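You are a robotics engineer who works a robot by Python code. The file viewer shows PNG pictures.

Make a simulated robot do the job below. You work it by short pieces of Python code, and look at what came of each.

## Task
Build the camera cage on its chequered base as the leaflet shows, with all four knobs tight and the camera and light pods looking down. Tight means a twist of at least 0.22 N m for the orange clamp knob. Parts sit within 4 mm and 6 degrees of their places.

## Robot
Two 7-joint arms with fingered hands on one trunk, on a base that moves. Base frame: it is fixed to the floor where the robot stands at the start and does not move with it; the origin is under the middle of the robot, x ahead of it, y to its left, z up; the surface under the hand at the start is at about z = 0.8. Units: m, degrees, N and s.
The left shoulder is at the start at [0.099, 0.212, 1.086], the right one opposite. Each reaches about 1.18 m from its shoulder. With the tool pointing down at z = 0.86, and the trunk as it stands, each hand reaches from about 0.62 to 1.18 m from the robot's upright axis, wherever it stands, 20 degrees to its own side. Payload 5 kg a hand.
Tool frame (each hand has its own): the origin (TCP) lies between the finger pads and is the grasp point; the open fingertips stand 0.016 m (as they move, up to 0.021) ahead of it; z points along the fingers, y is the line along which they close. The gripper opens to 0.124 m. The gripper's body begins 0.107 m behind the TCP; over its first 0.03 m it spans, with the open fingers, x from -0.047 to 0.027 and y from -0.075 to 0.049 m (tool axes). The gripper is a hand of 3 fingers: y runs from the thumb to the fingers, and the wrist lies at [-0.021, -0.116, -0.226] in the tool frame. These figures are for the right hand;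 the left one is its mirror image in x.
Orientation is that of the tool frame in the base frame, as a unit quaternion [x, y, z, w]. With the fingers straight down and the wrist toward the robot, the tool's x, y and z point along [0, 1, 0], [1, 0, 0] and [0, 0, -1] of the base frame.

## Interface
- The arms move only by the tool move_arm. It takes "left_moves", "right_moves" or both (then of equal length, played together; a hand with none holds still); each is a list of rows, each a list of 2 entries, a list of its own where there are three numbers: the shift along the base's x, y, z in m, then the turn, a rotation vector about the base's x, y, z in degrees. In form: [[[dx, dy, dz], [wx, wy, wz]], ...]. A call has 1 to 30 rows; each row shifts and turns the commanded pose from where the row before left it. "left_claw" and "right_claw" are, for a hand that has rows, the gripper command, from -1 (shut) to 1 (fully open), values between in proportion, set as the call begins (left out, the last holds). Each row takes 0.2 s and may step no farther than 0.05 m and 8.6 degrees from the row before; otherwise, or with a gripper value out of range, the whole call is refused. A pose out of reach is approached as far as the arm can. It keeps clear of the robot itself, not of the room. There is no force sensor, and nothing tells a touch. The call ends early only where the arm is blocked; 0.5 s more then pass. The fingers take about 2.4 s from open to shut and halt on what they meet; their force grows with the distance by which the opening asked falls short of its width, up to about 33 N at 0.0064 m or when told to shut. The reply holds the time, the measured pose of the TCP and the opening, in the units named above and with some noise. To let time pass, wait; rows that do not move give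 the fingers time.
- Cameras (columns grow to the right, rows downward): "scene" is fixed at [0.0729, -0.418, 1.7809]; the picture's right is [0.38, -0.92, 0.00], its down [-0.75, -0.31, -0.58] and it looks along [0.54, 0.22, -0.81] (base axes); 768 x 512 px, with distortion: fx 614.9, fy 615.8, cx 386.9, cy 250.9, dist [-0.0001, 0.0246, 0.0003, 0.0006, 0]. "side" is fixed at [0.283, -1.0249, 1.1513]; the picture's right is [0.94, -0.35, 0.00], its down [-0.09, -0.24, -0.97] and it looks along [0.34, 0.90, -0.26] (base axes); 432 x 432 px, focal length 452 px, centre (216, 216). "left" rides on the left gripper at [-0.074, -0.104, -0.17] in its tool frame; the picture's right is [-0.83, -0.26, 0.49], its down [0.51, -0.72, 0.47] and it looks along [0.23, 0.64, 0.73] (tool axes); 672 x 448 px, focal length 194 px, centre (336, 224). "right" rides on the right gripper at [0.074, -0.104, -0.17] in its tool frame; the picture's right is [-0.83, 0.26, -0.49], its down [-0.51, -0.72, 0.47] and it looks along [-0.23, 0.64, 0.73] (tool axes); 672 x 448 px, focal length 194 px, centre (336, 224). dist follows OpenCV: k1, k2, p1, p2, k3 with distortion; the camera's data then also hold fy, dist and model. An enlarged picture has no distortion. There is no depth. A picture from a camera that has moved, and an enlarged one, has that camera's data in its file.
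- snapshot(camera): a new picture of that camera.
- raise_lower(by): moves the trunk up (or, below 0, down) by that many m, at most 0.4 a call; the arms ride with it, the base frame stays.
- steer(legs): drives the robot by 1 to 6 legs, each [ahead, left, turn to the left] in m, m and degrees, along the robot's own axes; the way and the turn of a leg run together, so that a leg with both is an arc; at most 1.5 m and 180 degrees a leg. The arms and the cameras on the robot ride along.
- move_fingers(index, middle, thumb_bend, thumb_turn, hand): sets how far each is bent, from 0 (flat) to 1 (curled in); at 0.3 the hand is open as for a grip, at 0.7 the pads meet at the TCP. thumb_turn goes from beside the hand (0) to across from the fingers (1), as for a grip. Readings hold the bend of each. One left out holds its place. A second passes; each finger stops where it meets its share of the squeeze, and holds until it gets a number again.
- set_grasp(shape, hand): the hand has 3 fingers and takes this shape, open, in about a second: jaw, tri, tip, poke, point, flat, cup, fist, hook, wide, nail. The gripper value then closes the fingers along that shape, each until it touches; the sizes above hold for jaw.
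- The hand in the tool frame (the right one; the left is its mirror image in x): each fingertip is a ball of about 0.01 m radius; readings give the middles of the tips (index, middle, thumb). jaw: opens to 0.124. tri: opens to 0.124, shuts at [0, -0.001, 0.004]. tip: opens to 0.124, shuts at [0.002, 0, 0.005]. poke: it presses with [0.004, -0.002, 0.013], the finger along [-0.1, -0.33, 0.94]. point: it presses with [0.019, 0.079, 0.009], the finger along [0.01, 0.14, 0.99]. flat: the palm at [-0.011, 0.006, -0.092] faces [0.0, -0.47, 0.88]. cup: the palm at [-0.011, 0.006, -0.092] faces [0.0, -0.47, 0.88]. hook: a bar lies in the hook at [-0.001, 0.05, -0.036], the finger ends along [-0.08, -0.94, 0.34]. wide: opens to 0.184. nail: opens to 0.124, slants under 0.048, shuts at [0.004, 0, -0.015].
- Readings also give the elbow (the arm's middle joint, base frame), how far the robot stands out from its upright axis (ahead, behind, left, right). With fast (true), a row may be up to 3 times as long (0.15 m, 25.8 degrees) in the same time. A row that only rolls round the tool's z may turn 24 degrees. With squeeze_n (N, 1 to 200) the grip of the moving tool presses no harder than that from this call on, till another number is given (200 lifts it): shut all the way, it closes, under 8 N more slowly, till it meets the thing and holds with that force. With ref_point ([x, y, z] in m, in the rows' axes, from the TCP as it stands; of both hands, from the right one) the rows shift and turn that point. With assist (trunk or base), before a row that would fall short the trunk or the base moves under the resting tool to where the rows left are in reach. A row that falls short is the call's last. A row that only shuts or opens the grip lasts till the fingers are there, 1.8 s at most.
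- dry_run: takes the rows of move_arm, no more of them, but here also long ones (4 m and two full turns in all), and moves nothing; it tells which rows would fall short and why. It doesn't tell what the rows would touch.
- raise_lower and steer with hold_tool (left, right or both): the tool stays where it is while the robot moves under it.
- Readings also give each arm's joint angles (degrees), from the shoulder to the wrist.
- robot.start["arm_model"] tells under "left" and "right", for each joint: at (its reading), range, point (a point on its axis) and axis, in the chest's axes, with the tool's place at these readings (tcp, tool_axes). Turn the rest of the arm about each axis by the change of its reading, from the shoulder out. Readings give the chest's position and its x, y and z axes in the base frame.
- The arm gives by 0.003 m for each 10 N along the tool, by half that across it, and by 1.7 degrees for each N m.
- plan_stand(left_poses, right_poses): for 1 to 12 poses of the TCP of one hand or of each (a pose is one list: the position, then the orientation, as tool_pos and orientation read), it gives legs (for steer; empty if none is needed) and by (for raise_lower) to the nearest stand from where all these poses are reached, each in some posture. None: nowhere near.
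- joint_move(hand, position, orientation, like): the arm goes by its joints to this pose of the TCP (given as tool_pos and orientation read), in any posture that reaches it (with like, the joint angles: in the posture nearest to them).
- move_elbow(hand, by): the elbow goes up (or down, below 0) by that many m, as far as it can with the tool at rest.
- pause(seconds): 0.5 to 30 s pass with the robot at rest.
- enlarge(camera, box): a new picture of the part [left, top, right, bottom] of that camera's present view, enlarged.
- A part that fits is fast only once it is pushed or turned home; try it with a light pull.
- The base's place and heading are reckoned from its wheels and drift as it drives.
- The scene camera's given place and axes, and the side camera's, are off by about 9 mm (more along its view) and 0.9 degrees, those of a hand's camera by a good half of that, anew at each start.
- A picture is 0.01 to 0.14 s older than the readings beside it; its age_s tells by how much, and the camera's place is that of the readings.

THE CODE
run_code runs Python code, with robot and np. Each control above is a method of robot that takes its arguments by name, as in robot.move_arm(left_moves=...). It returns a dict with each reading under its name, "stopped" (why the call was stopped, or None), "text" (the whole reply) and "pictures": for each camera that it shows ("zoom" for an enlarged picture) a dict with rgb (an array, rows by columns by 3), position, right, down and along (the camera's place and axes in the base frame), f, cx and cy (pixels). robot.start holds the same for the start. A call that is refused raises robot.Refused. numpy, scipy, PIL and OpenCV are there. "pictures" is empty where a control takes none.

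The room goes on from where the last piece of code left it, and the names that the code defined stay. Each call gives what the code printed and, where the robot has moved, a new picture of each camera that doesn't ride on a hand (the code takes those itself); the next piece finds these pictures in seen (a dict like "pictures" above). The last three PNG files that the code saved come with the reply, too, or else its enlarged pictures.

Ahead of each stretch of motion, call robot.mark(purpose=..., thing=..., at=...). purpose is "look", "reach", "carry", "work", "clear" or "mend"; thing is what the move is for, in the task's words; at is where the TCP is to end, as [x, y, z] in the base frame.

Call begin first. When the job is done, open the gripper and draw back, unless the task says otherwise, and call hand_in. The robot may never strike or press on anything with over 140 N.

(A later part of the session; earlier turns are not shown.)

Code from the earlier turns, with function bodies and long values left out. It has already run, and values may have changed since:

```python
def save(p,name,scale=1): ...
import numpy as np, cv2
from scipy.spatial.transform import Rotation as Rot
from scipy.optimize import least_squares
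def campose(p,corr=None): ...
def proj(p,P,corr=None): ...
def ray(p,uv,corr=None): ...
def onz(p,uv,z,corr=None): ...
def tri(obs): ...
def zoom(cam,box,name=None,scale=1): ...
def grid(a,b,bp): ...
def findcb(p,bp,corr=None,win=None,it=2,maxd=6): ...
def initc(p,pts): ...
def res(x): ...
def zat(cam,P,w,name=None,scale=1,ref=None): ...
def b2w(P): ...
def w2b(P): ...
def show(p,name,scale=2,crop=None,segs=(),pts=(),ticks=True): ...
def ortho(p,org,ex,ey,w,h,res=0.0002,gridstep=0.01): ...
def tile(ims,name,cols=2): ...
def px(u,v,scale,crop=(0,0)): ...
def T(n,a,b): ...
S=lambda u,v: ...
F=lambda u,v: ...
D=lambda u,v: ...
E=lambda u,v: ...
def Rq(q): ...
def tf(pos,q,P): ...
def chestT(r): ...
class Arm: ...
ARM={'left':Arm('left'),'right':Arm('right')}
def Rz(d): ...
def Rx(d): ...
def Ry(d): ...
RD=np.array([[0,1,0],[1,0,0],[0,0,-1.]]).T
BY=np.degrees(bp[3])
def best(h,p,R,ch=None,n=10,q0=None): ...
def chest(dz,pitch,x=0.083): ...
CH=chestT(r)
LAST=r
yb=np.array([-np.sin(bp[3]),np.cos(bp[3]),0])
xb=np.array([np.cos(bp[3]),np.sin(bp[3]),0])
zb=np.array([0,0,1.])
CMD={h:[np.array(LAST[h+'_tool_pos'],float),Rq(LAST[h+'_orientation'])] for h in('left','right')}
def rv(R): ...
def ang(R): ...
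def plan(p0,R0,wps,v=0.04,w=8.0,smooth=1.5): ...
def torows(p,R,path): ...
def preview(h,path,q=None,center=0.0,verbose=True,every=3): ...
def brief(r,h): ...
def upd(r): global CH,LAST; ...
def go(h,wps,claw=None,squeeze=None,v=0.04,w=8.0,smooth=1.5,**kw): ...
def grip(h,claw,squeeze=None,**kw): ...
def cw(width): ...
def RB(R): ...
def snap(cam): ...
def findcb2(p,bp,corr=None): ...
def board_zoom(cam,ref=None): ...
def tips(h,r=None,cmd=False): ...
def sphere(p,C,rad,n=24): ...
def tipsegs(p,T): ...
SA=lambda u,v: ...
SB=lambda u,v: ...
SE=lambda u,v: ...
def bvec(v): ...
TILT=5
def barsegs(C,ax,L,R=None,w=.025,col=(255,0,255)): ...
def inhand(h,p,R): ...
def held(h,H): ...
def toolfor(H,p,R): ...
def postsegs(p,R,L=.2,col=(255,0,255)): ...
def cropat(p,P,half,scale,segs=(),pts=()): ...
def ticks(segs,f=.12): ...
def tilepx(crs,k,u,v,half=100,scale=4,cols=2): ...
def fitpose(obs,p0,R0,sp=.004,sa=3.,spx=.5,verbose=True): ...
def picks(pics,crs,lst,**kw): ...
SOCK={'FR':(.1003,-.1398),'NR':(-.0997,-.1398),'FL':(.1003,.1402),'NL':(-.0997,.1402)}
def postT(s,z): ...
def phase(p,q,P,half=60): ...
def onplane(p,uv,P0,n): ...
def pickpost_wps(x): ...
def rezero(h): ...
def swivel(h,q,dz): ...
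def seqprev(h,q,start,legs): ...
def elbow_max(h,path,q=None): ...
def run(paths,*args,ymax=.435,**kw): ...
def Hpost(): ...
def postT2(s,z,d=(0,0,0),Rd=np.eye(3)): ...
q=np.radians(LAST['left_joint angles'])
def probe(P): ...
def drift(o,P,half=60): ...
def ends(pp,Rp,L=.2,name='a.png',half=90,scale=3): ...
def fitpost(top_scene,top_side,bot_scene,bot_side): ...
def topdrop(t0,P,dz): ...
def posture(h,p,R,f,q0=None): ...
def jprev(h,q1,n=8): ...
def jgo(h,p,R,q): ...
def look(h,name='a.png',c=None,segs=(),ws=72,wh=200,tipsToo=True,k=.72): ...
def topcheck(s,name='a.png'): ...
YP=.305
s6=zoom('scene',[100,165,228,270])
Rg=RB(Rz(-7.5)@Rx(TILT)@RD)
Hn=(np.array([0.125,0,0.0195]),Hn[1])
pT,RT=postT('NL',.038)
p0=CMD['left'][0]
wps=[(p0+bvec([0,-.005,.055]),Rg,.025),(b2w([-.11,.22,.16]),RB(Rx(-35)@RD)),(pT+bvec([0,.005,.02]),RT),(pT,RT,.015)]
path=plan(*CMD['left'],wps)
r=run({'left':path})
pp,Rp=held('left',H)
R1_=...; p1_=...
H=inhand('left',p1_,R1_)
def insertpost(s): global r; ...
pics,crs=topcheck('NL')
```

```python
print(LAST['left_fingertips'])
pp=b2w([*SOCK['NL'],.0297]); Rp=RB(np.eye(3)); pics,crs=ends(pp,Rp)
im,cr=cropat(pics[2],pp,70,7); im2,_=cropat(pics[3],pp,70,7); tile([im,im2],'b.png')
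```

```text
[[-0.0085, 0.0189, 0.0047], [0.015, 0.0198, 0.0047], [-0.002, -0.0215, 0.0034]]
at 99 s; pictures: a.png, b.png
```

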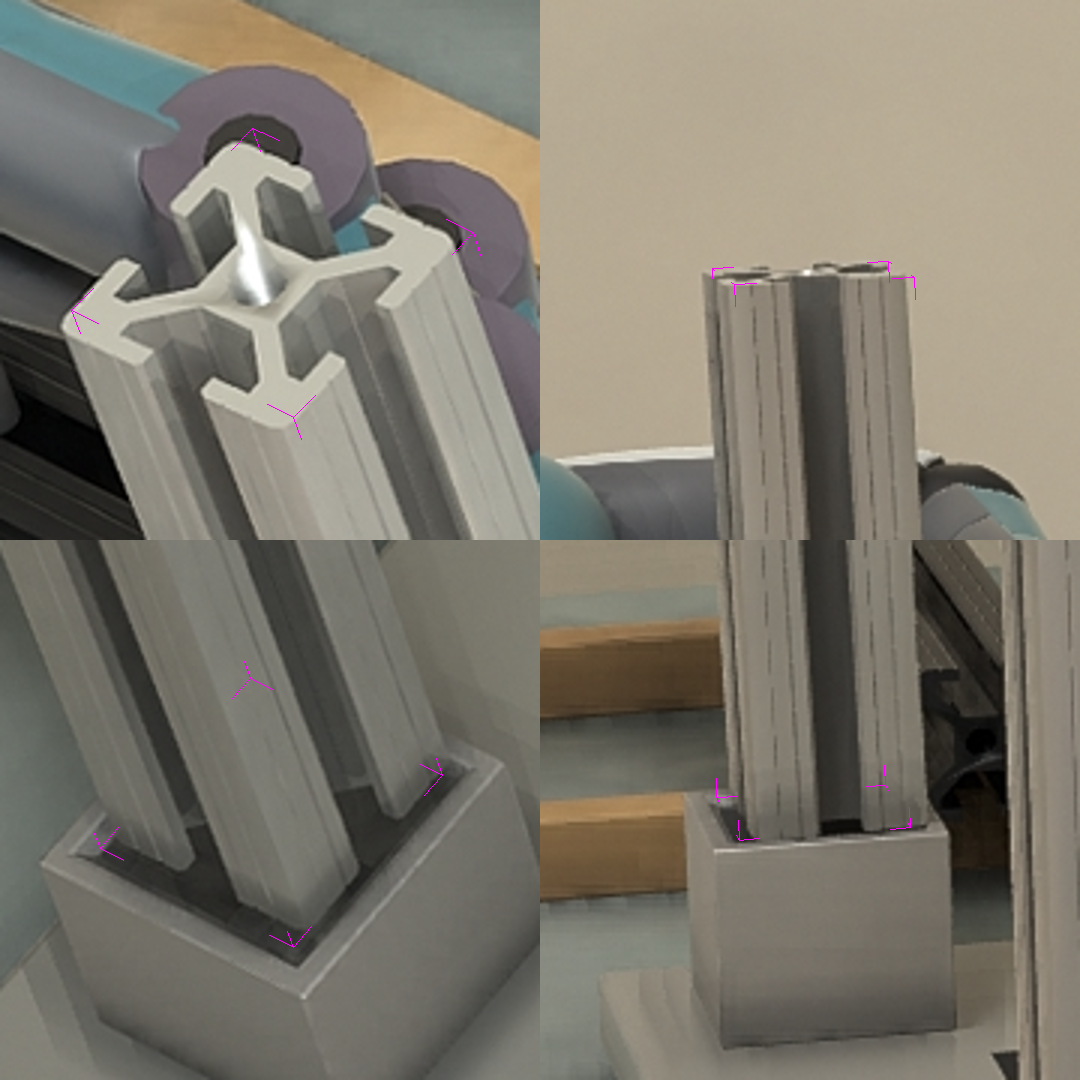

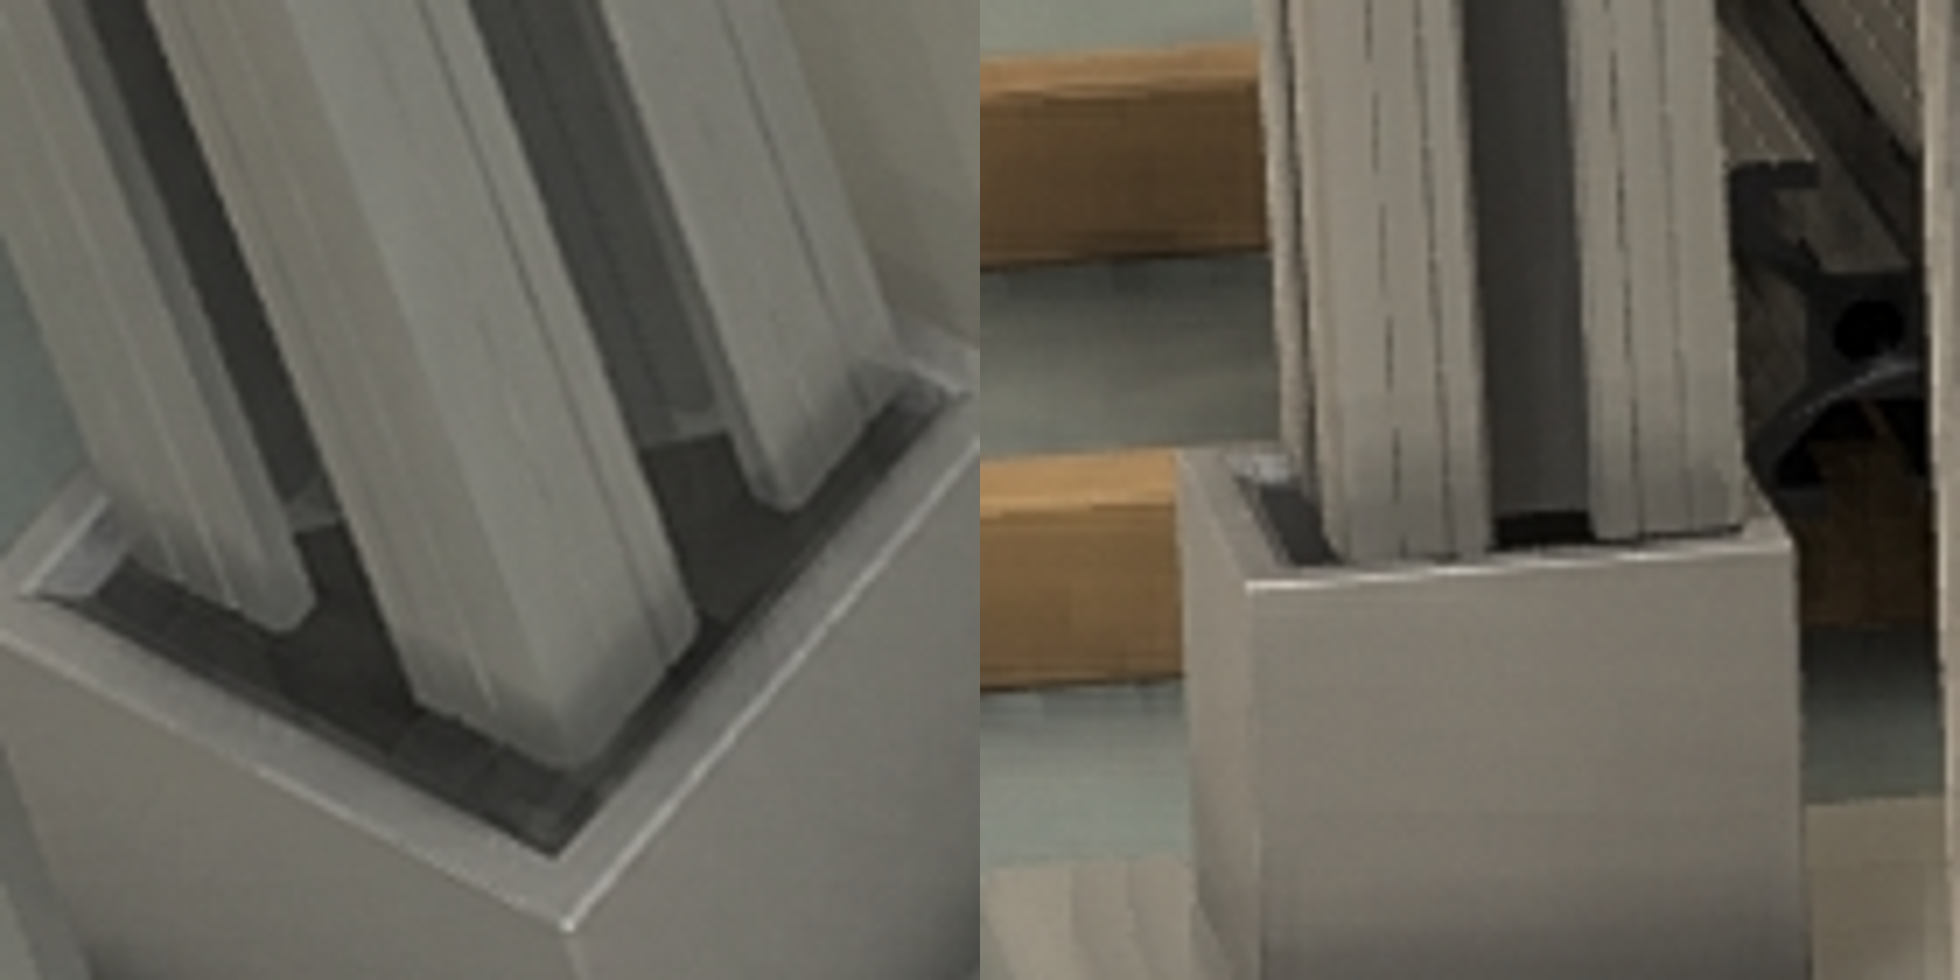

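```python
robot.mark(purpose='mend',thing='fourth post',at=postT('NL',.032)[0].tolist())
r=go('left',[(*postT('NL',.0295),.006)],smooth=1,claw=-1,squeeze=10); print(r['left_fingertips'])
pp=b2w([*SOCK['NL'],.032]); Rp=RB(np.eye(3)); pics,crs=ends(pp,Rp)
```

```text
left t 99.5 stop None pos_b [-0.1011  0.1514  0.1595] dev [-2.7  1.   4.5] [-0.   0.1 -0.1] w 0.0205 q [13.2, 13.7, 5.2, 108.7, 89.7, -63.0, 19.0] elb_b [-0.648  0.313  0.064]
[[-0.0089, 0.0187, 0.0056], [0.015, 0.0201, 0.0051], [-0.0002, -0.022, 0.004]]
at 99 s; pictures: scene, side, a.png
```

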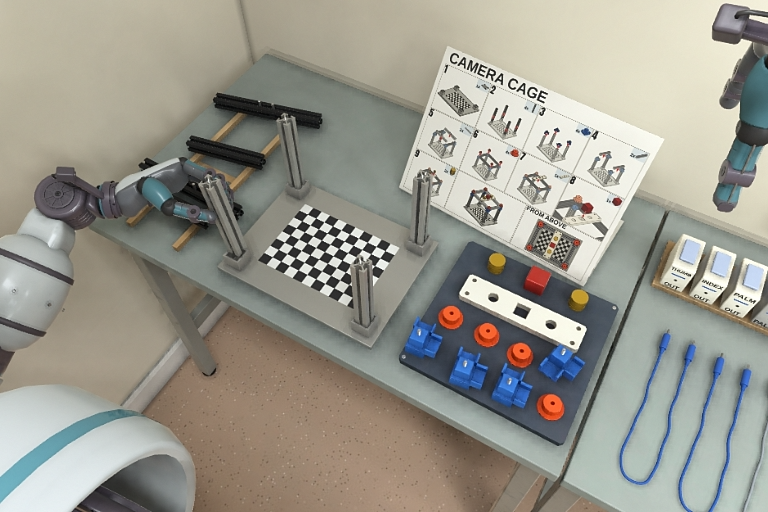

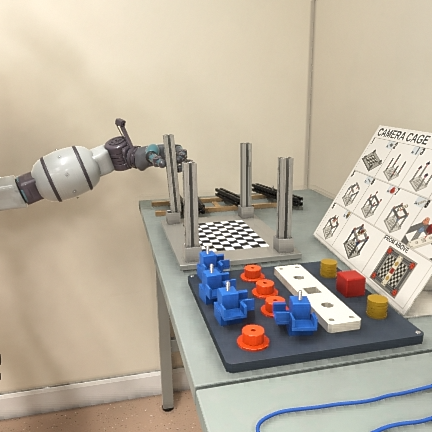

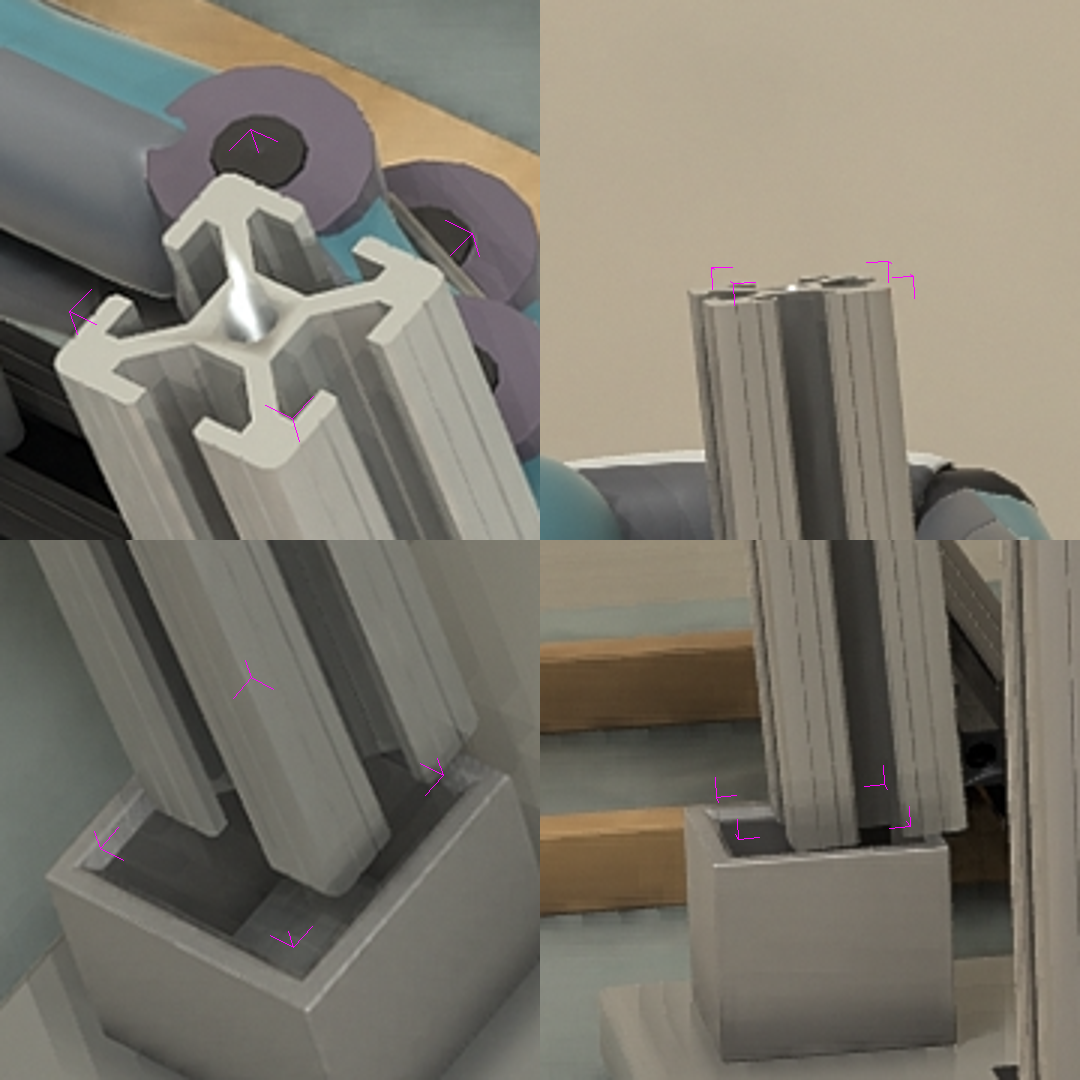

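```python
p1_,R1_=fitpost([(134,405),(193,433),(337,398),(384,348),(370,235),(305,209),(163,241),(115,292)],[(778,296),(826,291)],[(213,838),(268,859),(390,839),(431,789)],[(859,845),(901,841)])
H=inhand('left',p1_,R1_)
pt_=CMD['left'][0]
r=go('left',[(pt_+[0,0,.003],None,.003),(*postT('NL',.033),.003)],smooth=1,w=1.5); print(r['left_fingertips'])
pp,Rp=held('left',H); pics,crs=ends(pp,Rp)
```

```text
shift_b mm [ 8.17  1.51 -2.22] rot_b [ 0.41 -3.42  0.3 ] res px [0.3 0.8 1.  0.3 1.2 1.5 0.4 0.7 2.5 2.9 1.2 2.  1.8 0.7 0.3 0.8]
bottom [-0.0918  0.1415  0.0298] top [-0.1038  0.14    0.2294]
left t 100.7 stop None pos_b [-0.1016  0.1504  0.1619] dev [-2.7  0.6  3.5] [-0.  -0.3  0.1] w 0.0214 q [13.3, 14.5, 4.7, 109.5, 88.3, -63.2, 23.4] elb_b [-0.645  0.316  0.062]
[[-0.0089, 0.0187, 0.0056], [0.0151, 0.021, 0.0053], [0.0004, -0.0206, 0.0032]]
at 101 s; pictures: scene, side, a.png
```

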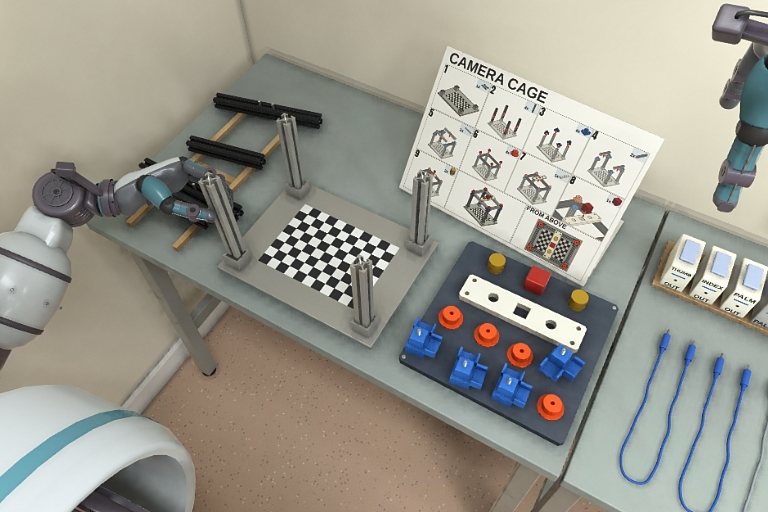

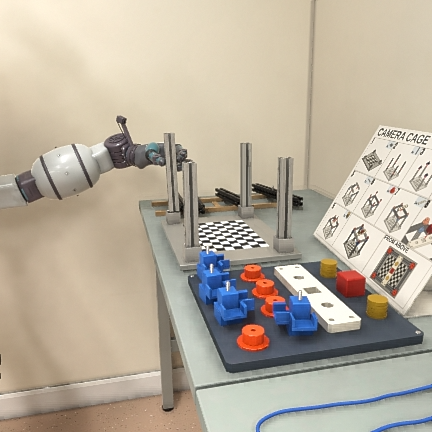

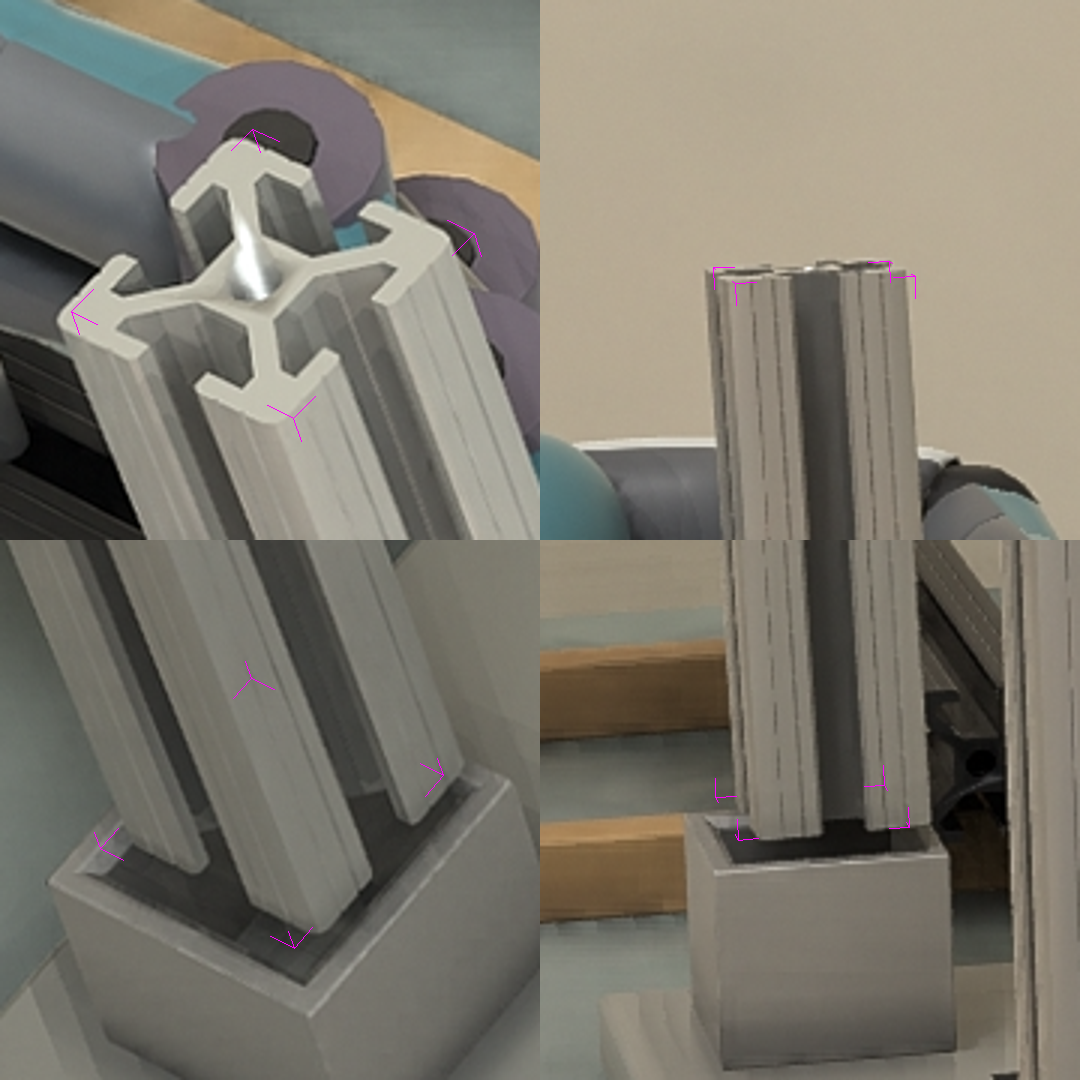

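```python
def gray(z): return cv2.cvtColor(z['rgb'],cv2.COLOR_RGB2GRAY).astype(np.float32)
def match(ref,P,new,Pg,hw=(30,30,30,30),rad=40):
    u=proj(ref,P); ui=np.round(u).astype(int); l,t,r_,b_=hw
    A_=gray(ref)[ui[1]-t:ui[1]+b_,ui[0]-l:ui[0]+r_]
    g=np.round(proj(new,Pg)).astype(int); x0=max(g[0]-l-rad,0); y0=max(g[1]-t-rad,0)
    B_=gray(new)[y0:g[1]+b_+rad,x0:g[0]+r_+rad]
    m=cv2.matchTemplate(B_,A_,cv2.TM_CCOEFF_NORMED); _,mx,_,(x_,y_)=cv2.minMaxLoc(m)
    sub=lambda a_,b_,c_:(a_-c_)/(2*(a_-2*b_+c_))
    dx=sub(*m[y_,x_-1:x_+2]) if 0<x_<m.shape[1]-1 else 0; dy=sub(*m[y_-1:y_+2,x_]) if 0<y_<m.shape[0]-1 else 0
    return np.array([x0+x_+dx+l,y0+y_+dy+t])+(u-ui),mx
class PostTrack:
    """follows the post from a fitted pair of end pictures; lines along the post give x,y, its top gives z"""
    def __init__(s,pics,p,R): s.pics,s.p,s.R=pics,p,R
    def __call__(s,pg,Rg):
        new=[zat(c_,P,w_) for P in (pg+Rg[:,2]*.2,pg) for c_,w_ in(('scene',128),('side',72))]; obs=[]; q=[]
        for k,m,hw in((0,(0,0,.2),(36,28,36,28)),(1,(0,-.0125,.2),(26,8,26,20)),(2,(0,-.0125,0),(22,40,14,4)),(3,(0,-.0125,0),(24,40,24,2))):
            u,mx=match(s.pics[k],s.p+s.R@np.array(m),new[k],pg+Rg@np.array(m),hw); obs.append((new[k],np.array(m),u)); q.append(round(mx,2))
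        def f(x):
            R=Rot.from_rotvec([x[3],x[4],0]).as_matrix()@Rg; p=pg+x[:3]
            return np.concatenate([(proj(pc,p+R@m)-u)*(1,1 if i<2 else .5) for i,(pc,m,u) in enumerate(obs)])
        so=least_squares(f,np.zeros(5),x_scale=[.001]*3+[.01]*2); x=so.x
        p,R=pg+x[:3],Rot.from_rotvec([x[3],x[4],0]).as_matrix()@Rg
        print('track',w2b(p),w2b(p+R[:,2]*.2),q,np.round(np.abs(so.fun).max(),1)); return p,R
p1_,R1_=fitpost([(136,361),(195,388),(339,354),(387,308),(370,200),(310,173),(171,204),(122,252)],[(792,278),(840,275)],[(197,876),(250,900),(372,881),(418,828)],[(822,833),(868,830)])
trk=PostTrack(pics,p1_,R1_)
r=robot.pause(seconds=1); upd(r); p1_,R1_=trk(p1_,R1_); H=inhand('left',p1_,R1_)
r=go('left',[(*postT('NL',.032),.003)],smooth=1,w=1.5); p1_,R1_=trk(*held('left',H))
err=w2b(p1_)[:2]-SOCK['NL']; print(err)
if np.abs(err).max()<.001:
    H=inhand('left',p1_,R1_)
    robot.mark(purpose='carry',thing='fourth post',at=postT('NL',0)[0].tolist()); 
    Pt=p1_+R1_[:,2]*.2; t0=zat('side',Pt,72); z0=w2b(p1_)[2]; pt_=CMD['left'][0]
    r=go('left',[(pt_+[0,0,.026-z0],None,.003)],smooth=1); d,mx=topdrop(t0,Pt,.026-z0); print(d,mx)
    if z0+d[2]<.028:
        r=go('left',[(*postT('NL',-.0025),.007)]); print(topdrop(t0,Pt,-z0),z0)
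pics,crs=topcheck('NL')
```

```text
shift_b mm [ 2.4  -1.66  0.25] rot_b [-0.7  -1.14  0.2 ] res px [0.2 0.8 1.3 0.6 0.7 1.7 1.4 0.4 0.6 1.3 1.  0.4 3.6 1.2 0.7 1.2]
bottom [-0.0976  0.1383  0.0332] top [-0.1016  0.1408  0.2332]
track [-0.0988  0.138   0.0333] [-0.1009  0.1411  0.2332] [0.98, 0.91, 0.98, 0.97] 0.1
left t 102.4 stop None pos_b [-0.103   0.1505  0.1607] dev [-4.1  0.8  3.5] [-0.3  0.1 -0.1] w 0.0214 q [13.6, 15.1, 4.3, 109.6, 87.8, -63.6, 24.5] elb_b [-0.642  0.322  0.066]
track [-0.1009  0.1391  0.0324] [-0.0999  0.1401  0.2324] [0.96, 0.91, 0.97, 0.97] 0.1
[-0.0009 -0.0009]
left t 103.6 stop None pos_b [-0.103   0.1517  0.157 ] dev [-4.   2.   6.1] [-0.4 -0.1 -0.2] w 0.022 q [13.4, 15.0, 4.4, 109.1, 88.1, -63.5, 23.6] elb_b [-0.645  0.321  0.067]
[ 0.0014  0.     -0.0028] 0.9341934323310852
at 104 s; pictures: scene, side, a.png
```

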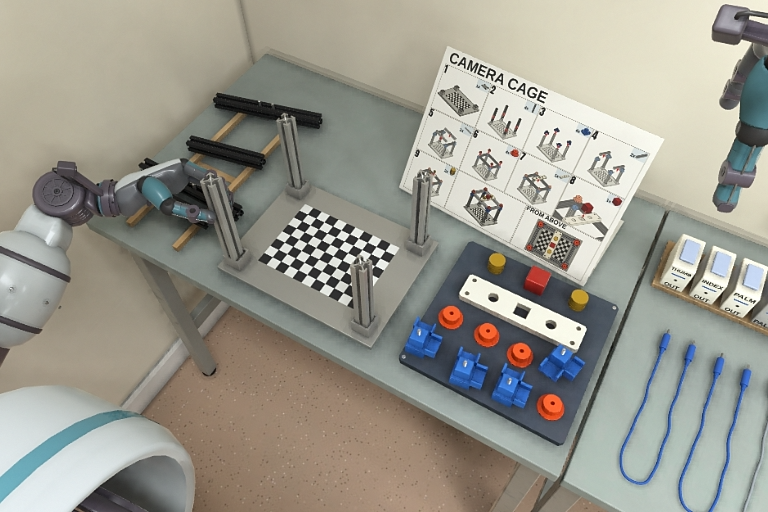

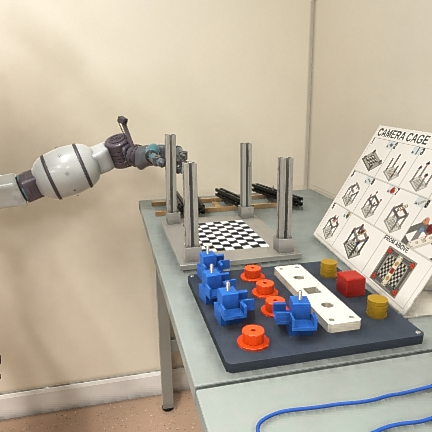

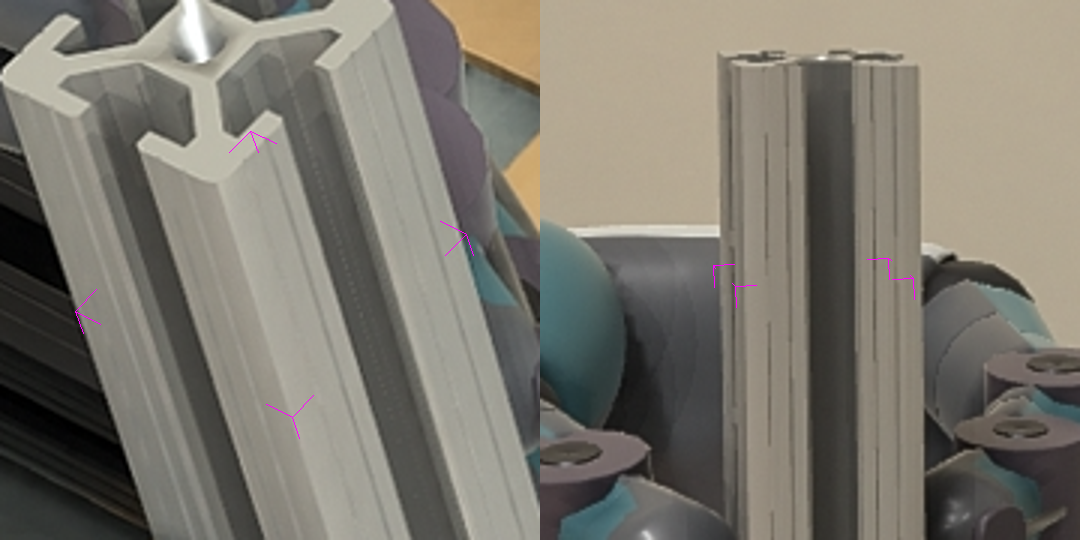

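```python
p1_,R1_=trk(b2w([*SOCK['NL'],.0297]),R1_); print(LAST['left_fingertips'],np.degrees(rv(RB(np.eye(3)).T@R1_)))
pp,Rp=p1_,R1_; pics,crs=ends(pp,Rp)
sk=barsegs(b2w([*SOCK['NL'],.0296-.015]),zb,.03,(xb,yb),w=.034,col=(0,255,0))
im,cr=cropat(pics[2],pp,70,5,segs=ticks(sk)); im2,_=cropat(pics[3],pp,70,5,segs=ticks(sk)); tile([im,im2],'a.png')
```

```text
track [-0.1037  0.1405  0.0302] [-0.0989  0.1405  0.2301] [0.94, 0.85, 0.93, 0.91] 3.6
[[-0.0089, 0.0187, 0.0056], [0.0151, 0.021, 0.0053], [-0.0007, -0.0218, 0.0032]] [0.0205 1.3804 0.0034]
at 104 s; pictures: a.png
```

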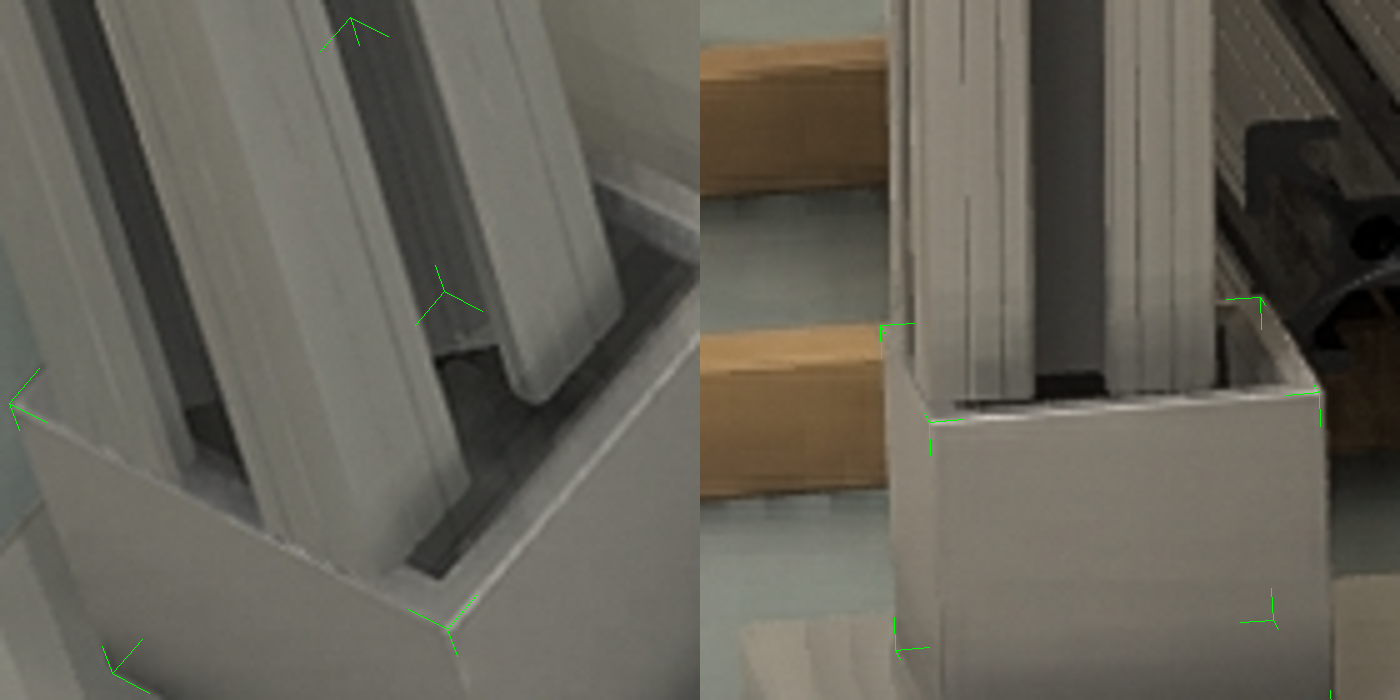

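```python
def settle(p,R,tol=.0003,n=8,dt=.8):
    for i in range(n):
        upd(robot.pause(seconds=dt)); p2,R2=trk(p,R); d=np.linalg.norm(p2-p); p,R=p2,R2
        if d<tol: return p,R,True
    return p,R,False
robot.mark(purpose='mend',thing='fourth post',at=postT('NL',.033)[0].tolist())
r=go('left',[(CMD['left'][0]+[0,0,.0075],None,.005)],smooth=1,claw=-1,squeeze=8)
p1_,R1_=trk(p1_+[0,0,.003],R1_); p1_,R1_,ok=settle(p1_,R1_); print(ok,LAST['left_fingertips'])
pp,Rp=p1_,R1_; pics,crs=ends(pp,Rp)
```

```text
left t 104.6 stop None pos_b [-0.1012  0.1511  0.1623] dev [-2.3  1.1  3.9] [-0.2  0.2 -0.2] w 0.0211 q [13.6, 15.3, 4.3, 109.8, 87.8, -63.6, 24.7] elb_b [-0.645  0.32   0.065]
track [-0.104   0.1421  0.0341] [-0.0987  0.1385  0.234 ] [0.92, 0.83, 0.89, 0.94] 0.1
track [-0.1033  0.1408  0.0341] [-0.0989  0.1392  0.2341] [0.94, 0.85, 0.91, 0.95] 0.1
track [-0.1034  0.1409  0.0341] [-0.099   0.1392  0.234 ] [0.93, 0.83, 0.92, 0.95] 0.1
True [[-0.0089, 0.0187, 0.0056], [0.0151, 0.021, 0.0053], [0.0003, -0.0211, 0.0042]]
at 106 s; pictures: scene, side, a.png
```

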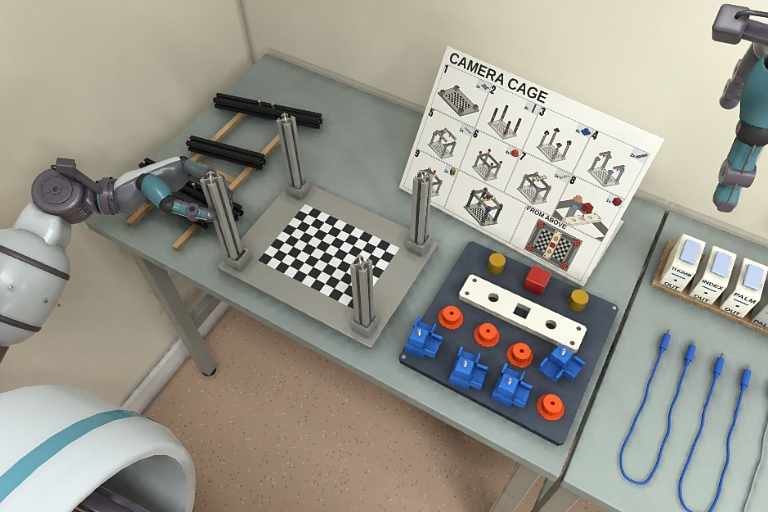

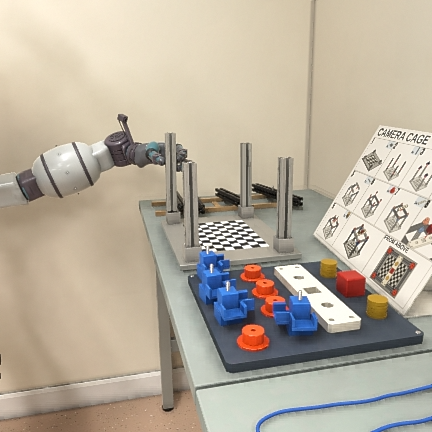

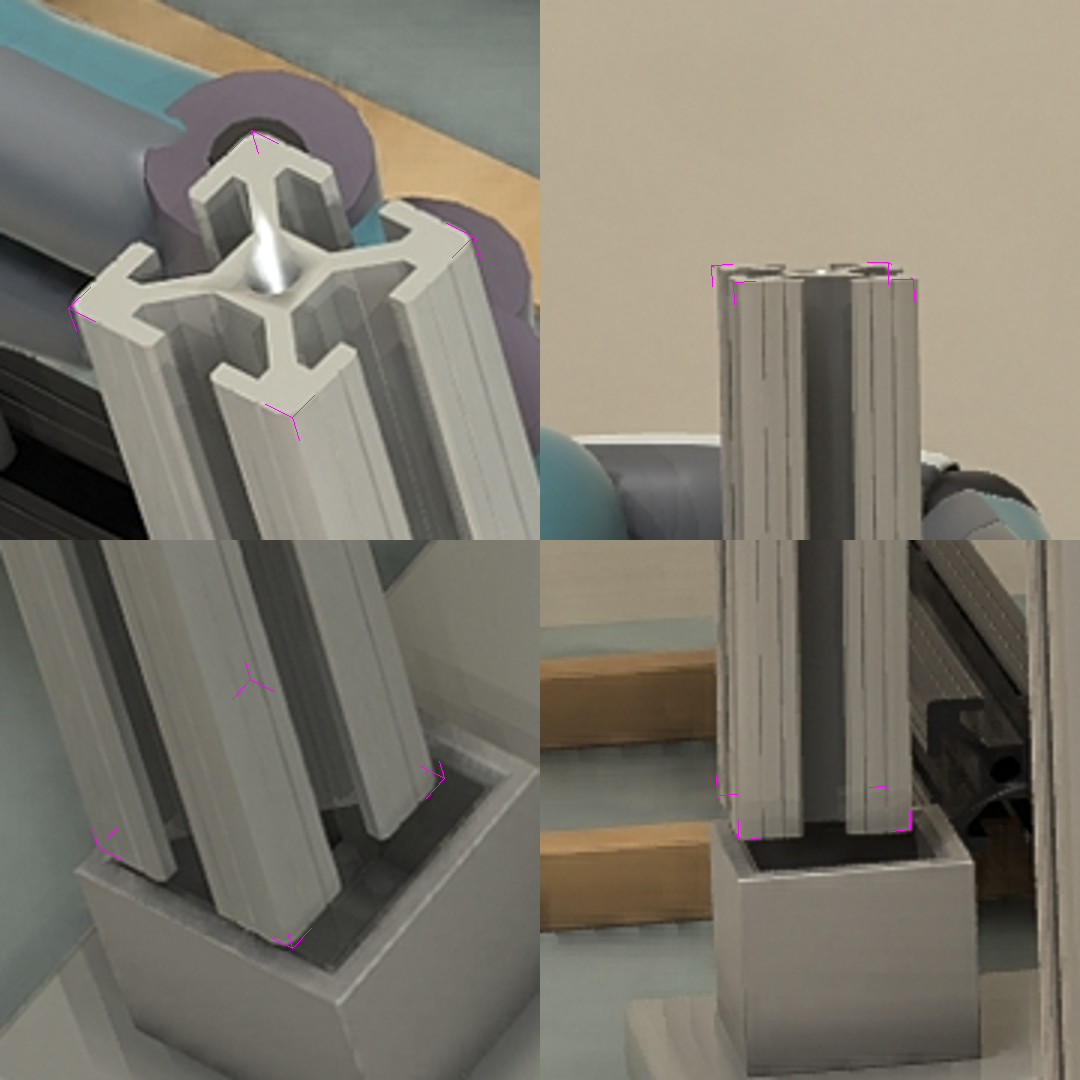

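```python
H=inhand('left',p1_,R1_)
robot.mark(purpose='carry',thing='fourth post',at=postT('NL',0)[0].tolist())
r=go('left',[(*postT('NL',.032),.003)],smooth=1,w=1.5); p1_,R1_=trk(*held('left',H))
err=w2b(p1_)[:2]-SOCK['NL']; print(err)
if np.abs(err).max()<.0009:
    H=inhand('left',p1_,R1_); Pt=p1_+R1_[:,2]*.2; t0=zat('side',Pt,72); z0=w2b(p1_)[2]; pt_=CMD['left'][0]
    r=go('left',[(pt_+bvec([-err[0]*.7,-err[1]*.7,.0305-z0]),None,.002),(pt_+bvec([-err[0]*.7,-err[1]*.7,.025-z0]),None,.003)],smooth=1); d,mx=topdrop(t0,Pt,.025-z0); print(d,mx)
    if z0+d[2]<.0275:
        r=go('left',[(*postT('NL',-.0025),.007)]); print(topdrop(t0,Pt,-z0),z0)
pics,crs=topcheck('NL')
```

```text
left t 106.9 stop None pos_b [-0.1019  0.1505  0.1585] dev [-3.8  0.5  2.2] [ 0.3  0.1 -0.1] w 0.021 q [13.6, 14.8, 4.4, 109.2, 88.5, -63.4, 22.6] elb_b [-0.643  0.319  0.067]
track [-0.1002  0.1411  0.0311] [-0.0998  0.139   0.231 ] [0.95, 0.87, 0.95, 0.94] 0.3
[-0.0002  0.0011]
at 107 s; pictures: scene, side, a.png
```

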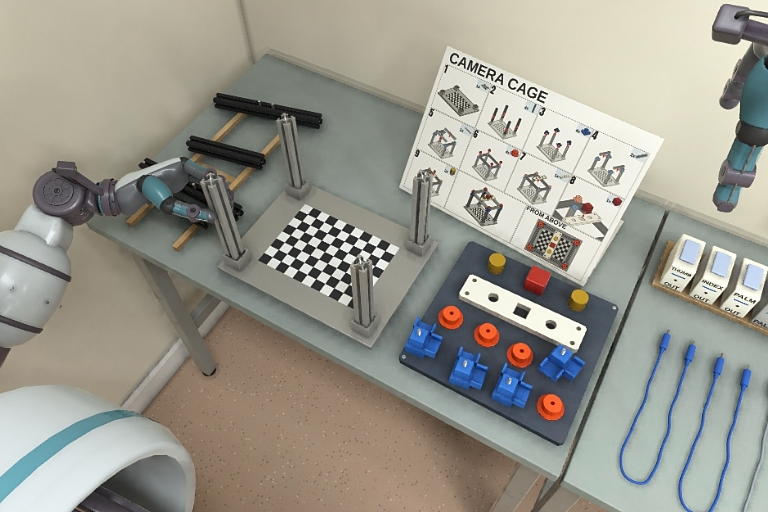

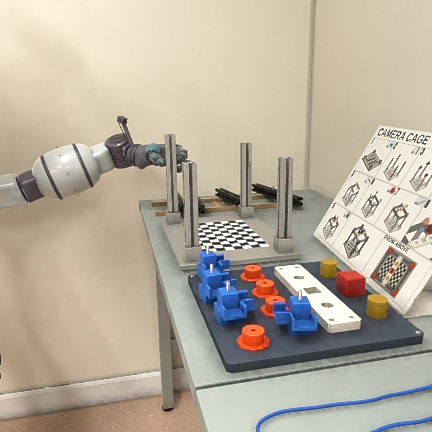

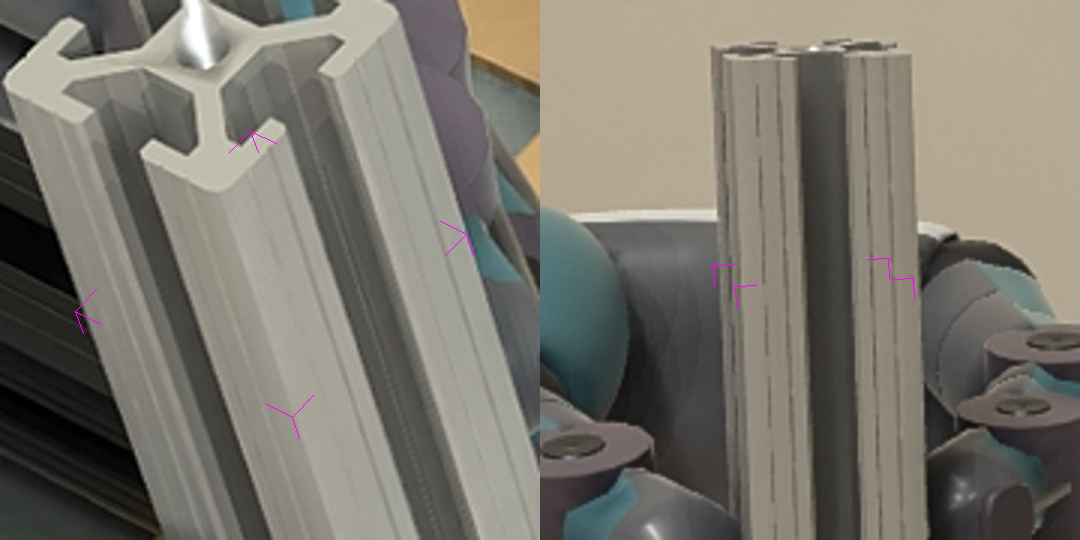

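```python
H=inhand('left',p1_,R1_); Pt=p1_+R1_[:,2]*.2; t0=zat('side',Pt,72); z0=w2b(p1_)[2]; pt_=CMD['left'][0]
r=go('left',[(pt_+bvec([-err[0]*.8,-err[1]*.8,.0308-z0]),None,.001),(pt_+bvec([-err[0]*.8,-err[1]*.8,.025-z0]),None,.003)],smooth=1); d,mx=topdrop(t0,Pt,.025-z0); print(d,mx)
if z0+d[2]<.0275:
    r=go('left',[(*postT('NL',-.0025),.007)]); print(topdrop(t0,Pt,-z0),z0)
pics,crs=topcheck('NL')
```

```text
left t 108.1 stop None pos_b [-0.1007  0.1482  0.1535] dev [-2.8 -1.   3.3] [ 0.3  0.1 -0.1] w 0.021 q [13.5, 14.6, 4.2, 108.6, 88.6, -63.2, 22.0] elb_b [-0.642  0.317  0.064]
[ 0.0013 -0.     -0.0056] 0.9560432434082031
left t 109.6 stop None pos_b [-0.1016  0.1513  0.1276] dev [-3.3  1.2  5. ] [ 0.3 -0.3 -0. ] w 0.021 q [12.8, 13.8, 4.4, 105.6, 90.4, -63.2, 17.5] elb_b [-0.648  0.31   0.064]
(array([-0.0005,  0.    , -0.031 ]), 0.9593433141708374) 0.031050720728178605
at 110 s; pictures: scene, side, a.png
```

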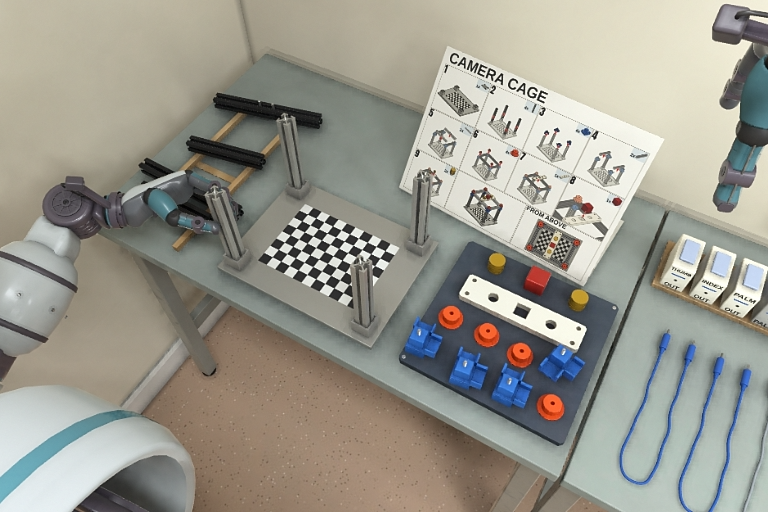

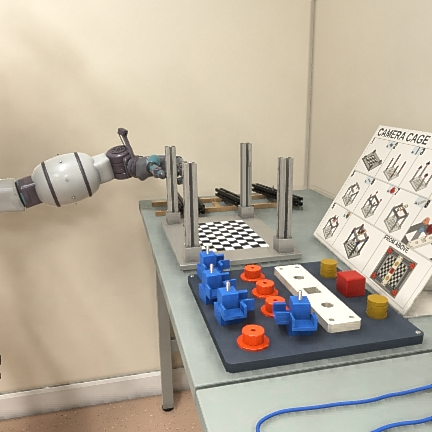

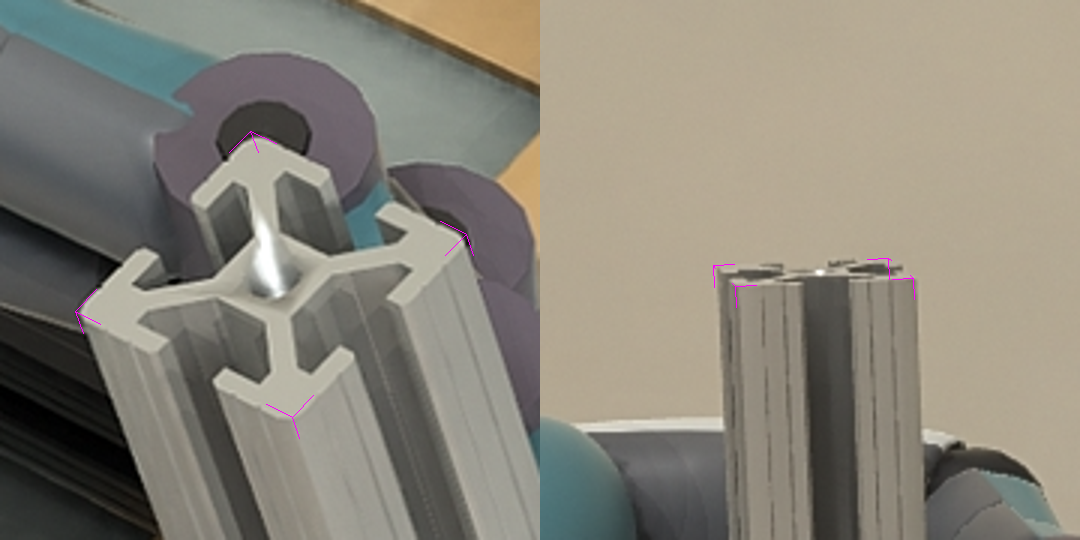

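```python
p0=CMD['left'][0]; pe=p0+bvec([0,.045,.02])
robot.mark(purpose='clear',thing='fourth post',at=pe.tolist())
r=go('left',[(p0+bvec([0,.002,.002]),None,.003),(pe,None,.025)],claw=cw(.031))
RDb=RB(RD); hov=b2w([-.0607,.3306,.11]); q1=posture('left',hov,RDb,lambda e:e[1]-.37); jprev('left',q1,5)
robot.mark(purpose='reach',thing='first short rail',at=hov.tolist())
r=jgo('left',hov,RDb,q1)
CORN={1:(np.array([.5395,-.2871,.8124]),-2.1),2:(np.array([.515,-.3757,.8124]),.1),3:(np.array([.5137,-.45,.8124]),-4.1),4:(np.array([.5973,-.517,.8124]),-109.2)}
PSI={'NL':0,'FL':-90,'FR':180,'NR':90}
def cornerT(p,psi,typ):
    R=Rz(psi+(90 if typ=='A' else 180))@RD
    return np.asarray(p)+[0,0,.0425]+R@np.array([.004,0,0]),R
rezero('right'); q=np.radians(LAST['right_joint angles'])
def rseq(q,cur,legs):
    for n,wps in legs:
        path=plan(*cur,wps); ms=[];es=[]
        for p,R in path:
            q,e=ARM['right'].ik(p,R,q,CH,n=12); ms.append(ARM['right'].marg(q)); es.append(e)
        P=ARM['right'].fk(q,CH,True)[2]
        print('  ',n,'min marg %d err %.3f'%(min(ms),max(es)),np.round(np.degrees(q)).astype(int),'elb',np.round(P[3],2),'wr',np.round(P[5],2)); cur=path[-1]
    return q
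legs=[]
for c,s_,typ in((1,'NL','A'),(2,'FL','A'),(3,'NR','A'),(4,'FR','B')):
    a_=cornerT(*CORN[c],typ); b_=cornerT(b2w([*SOCK[s_],.182]),PSI[s_]+BY,typ)
    legs+=[('pick%d'%c,[(a_[0]+[0,0,.26],a_[1]),a_]),(s_,[(a_[0]+[0,0,.26],a_[1]),(b_[0]+[0,0,.08],b_[1]),b_])]
rseq(q,CMD['right'],legs)
```

```text
left t 111.9 stop None pos_b [-0.1018  0.1934  0.1467] dev [-3.9 -1.7  4.1] [ 0.4 -0.1 -0.1] w 0.03 q [13.9, 16.9, 7.2, 105.1, 93.5, -65.4, 18.7] elb_b [-0.642  0.337  0.072]
[-0.101  0.194  0.145] elb [-0.64  0.34  0.07] wr [-0.22  0.42  0.15]
[-0.094  0.189  0.112] elb [-0.62  0.35  0.07] wr [-0.2  0.4  0.2]
[-0.082  0.216  0.089] elb [-0.6   0.35  0.08] wr [-0.19  0.39  0.25]
[-0.069  0.267  0.086] elb [-0.57  0.36  0.09] wr [-0.18  0.37  0.29]
[-0.061  0.331  0.11 ] elb [-0.55  0.37  0.09] wr [-0.18  0.35  0.34]
left t 113.9 stop stopped (left hand): the arm was blocked; the commanded pose is now the measured one pos_b [-0.0743  0.2617  0.0946] dev [-22.1 -66.7 -15.4] [-19.9   6.6  -2.1] w 0.03 q [26.4, 35.3, -11.4, 114.9, 48.0, -76.3, 23.7] elb_b [-0.575  0.474  0.148]
t: 113.9
left_tool_pos: [0.6151, 0.2086, 0.9076]
left_orientation: [0.749, 0.637, -0.157, 0.092]
left_grip_width: 0.03
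left_shape: jaw
left_bend: [0.6, 0.6, 0.6, 1.0]
left_fingertips: [[-0.0081, 0.025, 0.005], [0.0163, 0.0246, 0.0054], [-0.0008, -0.0272, 0.004]]
left_joint angles: [26.4, 35.3, -11.4, 114.9, 48.0, -76.3, 23.7]
left_elbow: [0.1448, 0.4816, 0.961]
right_tool_pos: [0.6075, -0.5706, 1.3463]
right_orientation: [0.707, 0.707, 0.001, -0.001]
right_grip_width: 0.1234
right_shape: jaw
right_bend: [0.3, 0.3, 0.3, 0.97]
right_fingertips: [[0.0093, 0.0709, 0.0034], [-0.0164, 0.0718, 0.0051], [0.0005, -0.0726, 0.0015]]
right_joint angles: [15.9, 104.8, 14.7, 101.8, 97.9, -65.8, 16.6]
right_elbow: [0.0678, -0.6716, 1.4739]
trunk travel left (down, up): [-0.525, 0.038]
robot x, y, heading: [0.0016, 0.0003, -0.1]
stands out: [0.703, 0.26, 0.573, 0.756]
chest position: [0.0143, -0.0025, 1.3473]
chest axes: [[0.9649, 0.0005, -0.2627], [-0.0002, 1.0, 0.0014], [0.2627, -0.0013, 0.9649]]
stopped (left hand): the arm was blocked; the commanded pose is now the measured one
Traceback (most recent call last):
  File "code78", line 7, in <module>
    r=jgo('left',hov,RDb,q1)
  File "code55", line 23, in jgo
    if r['stopped']: print(r['text']); raise RuntimeError('stopped')
                                       ^^^^^^^^^^^^^^^^^^^^^^^^^^^^^
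RuntimeError: stopped
at 114 s; pictures: scene, side
```

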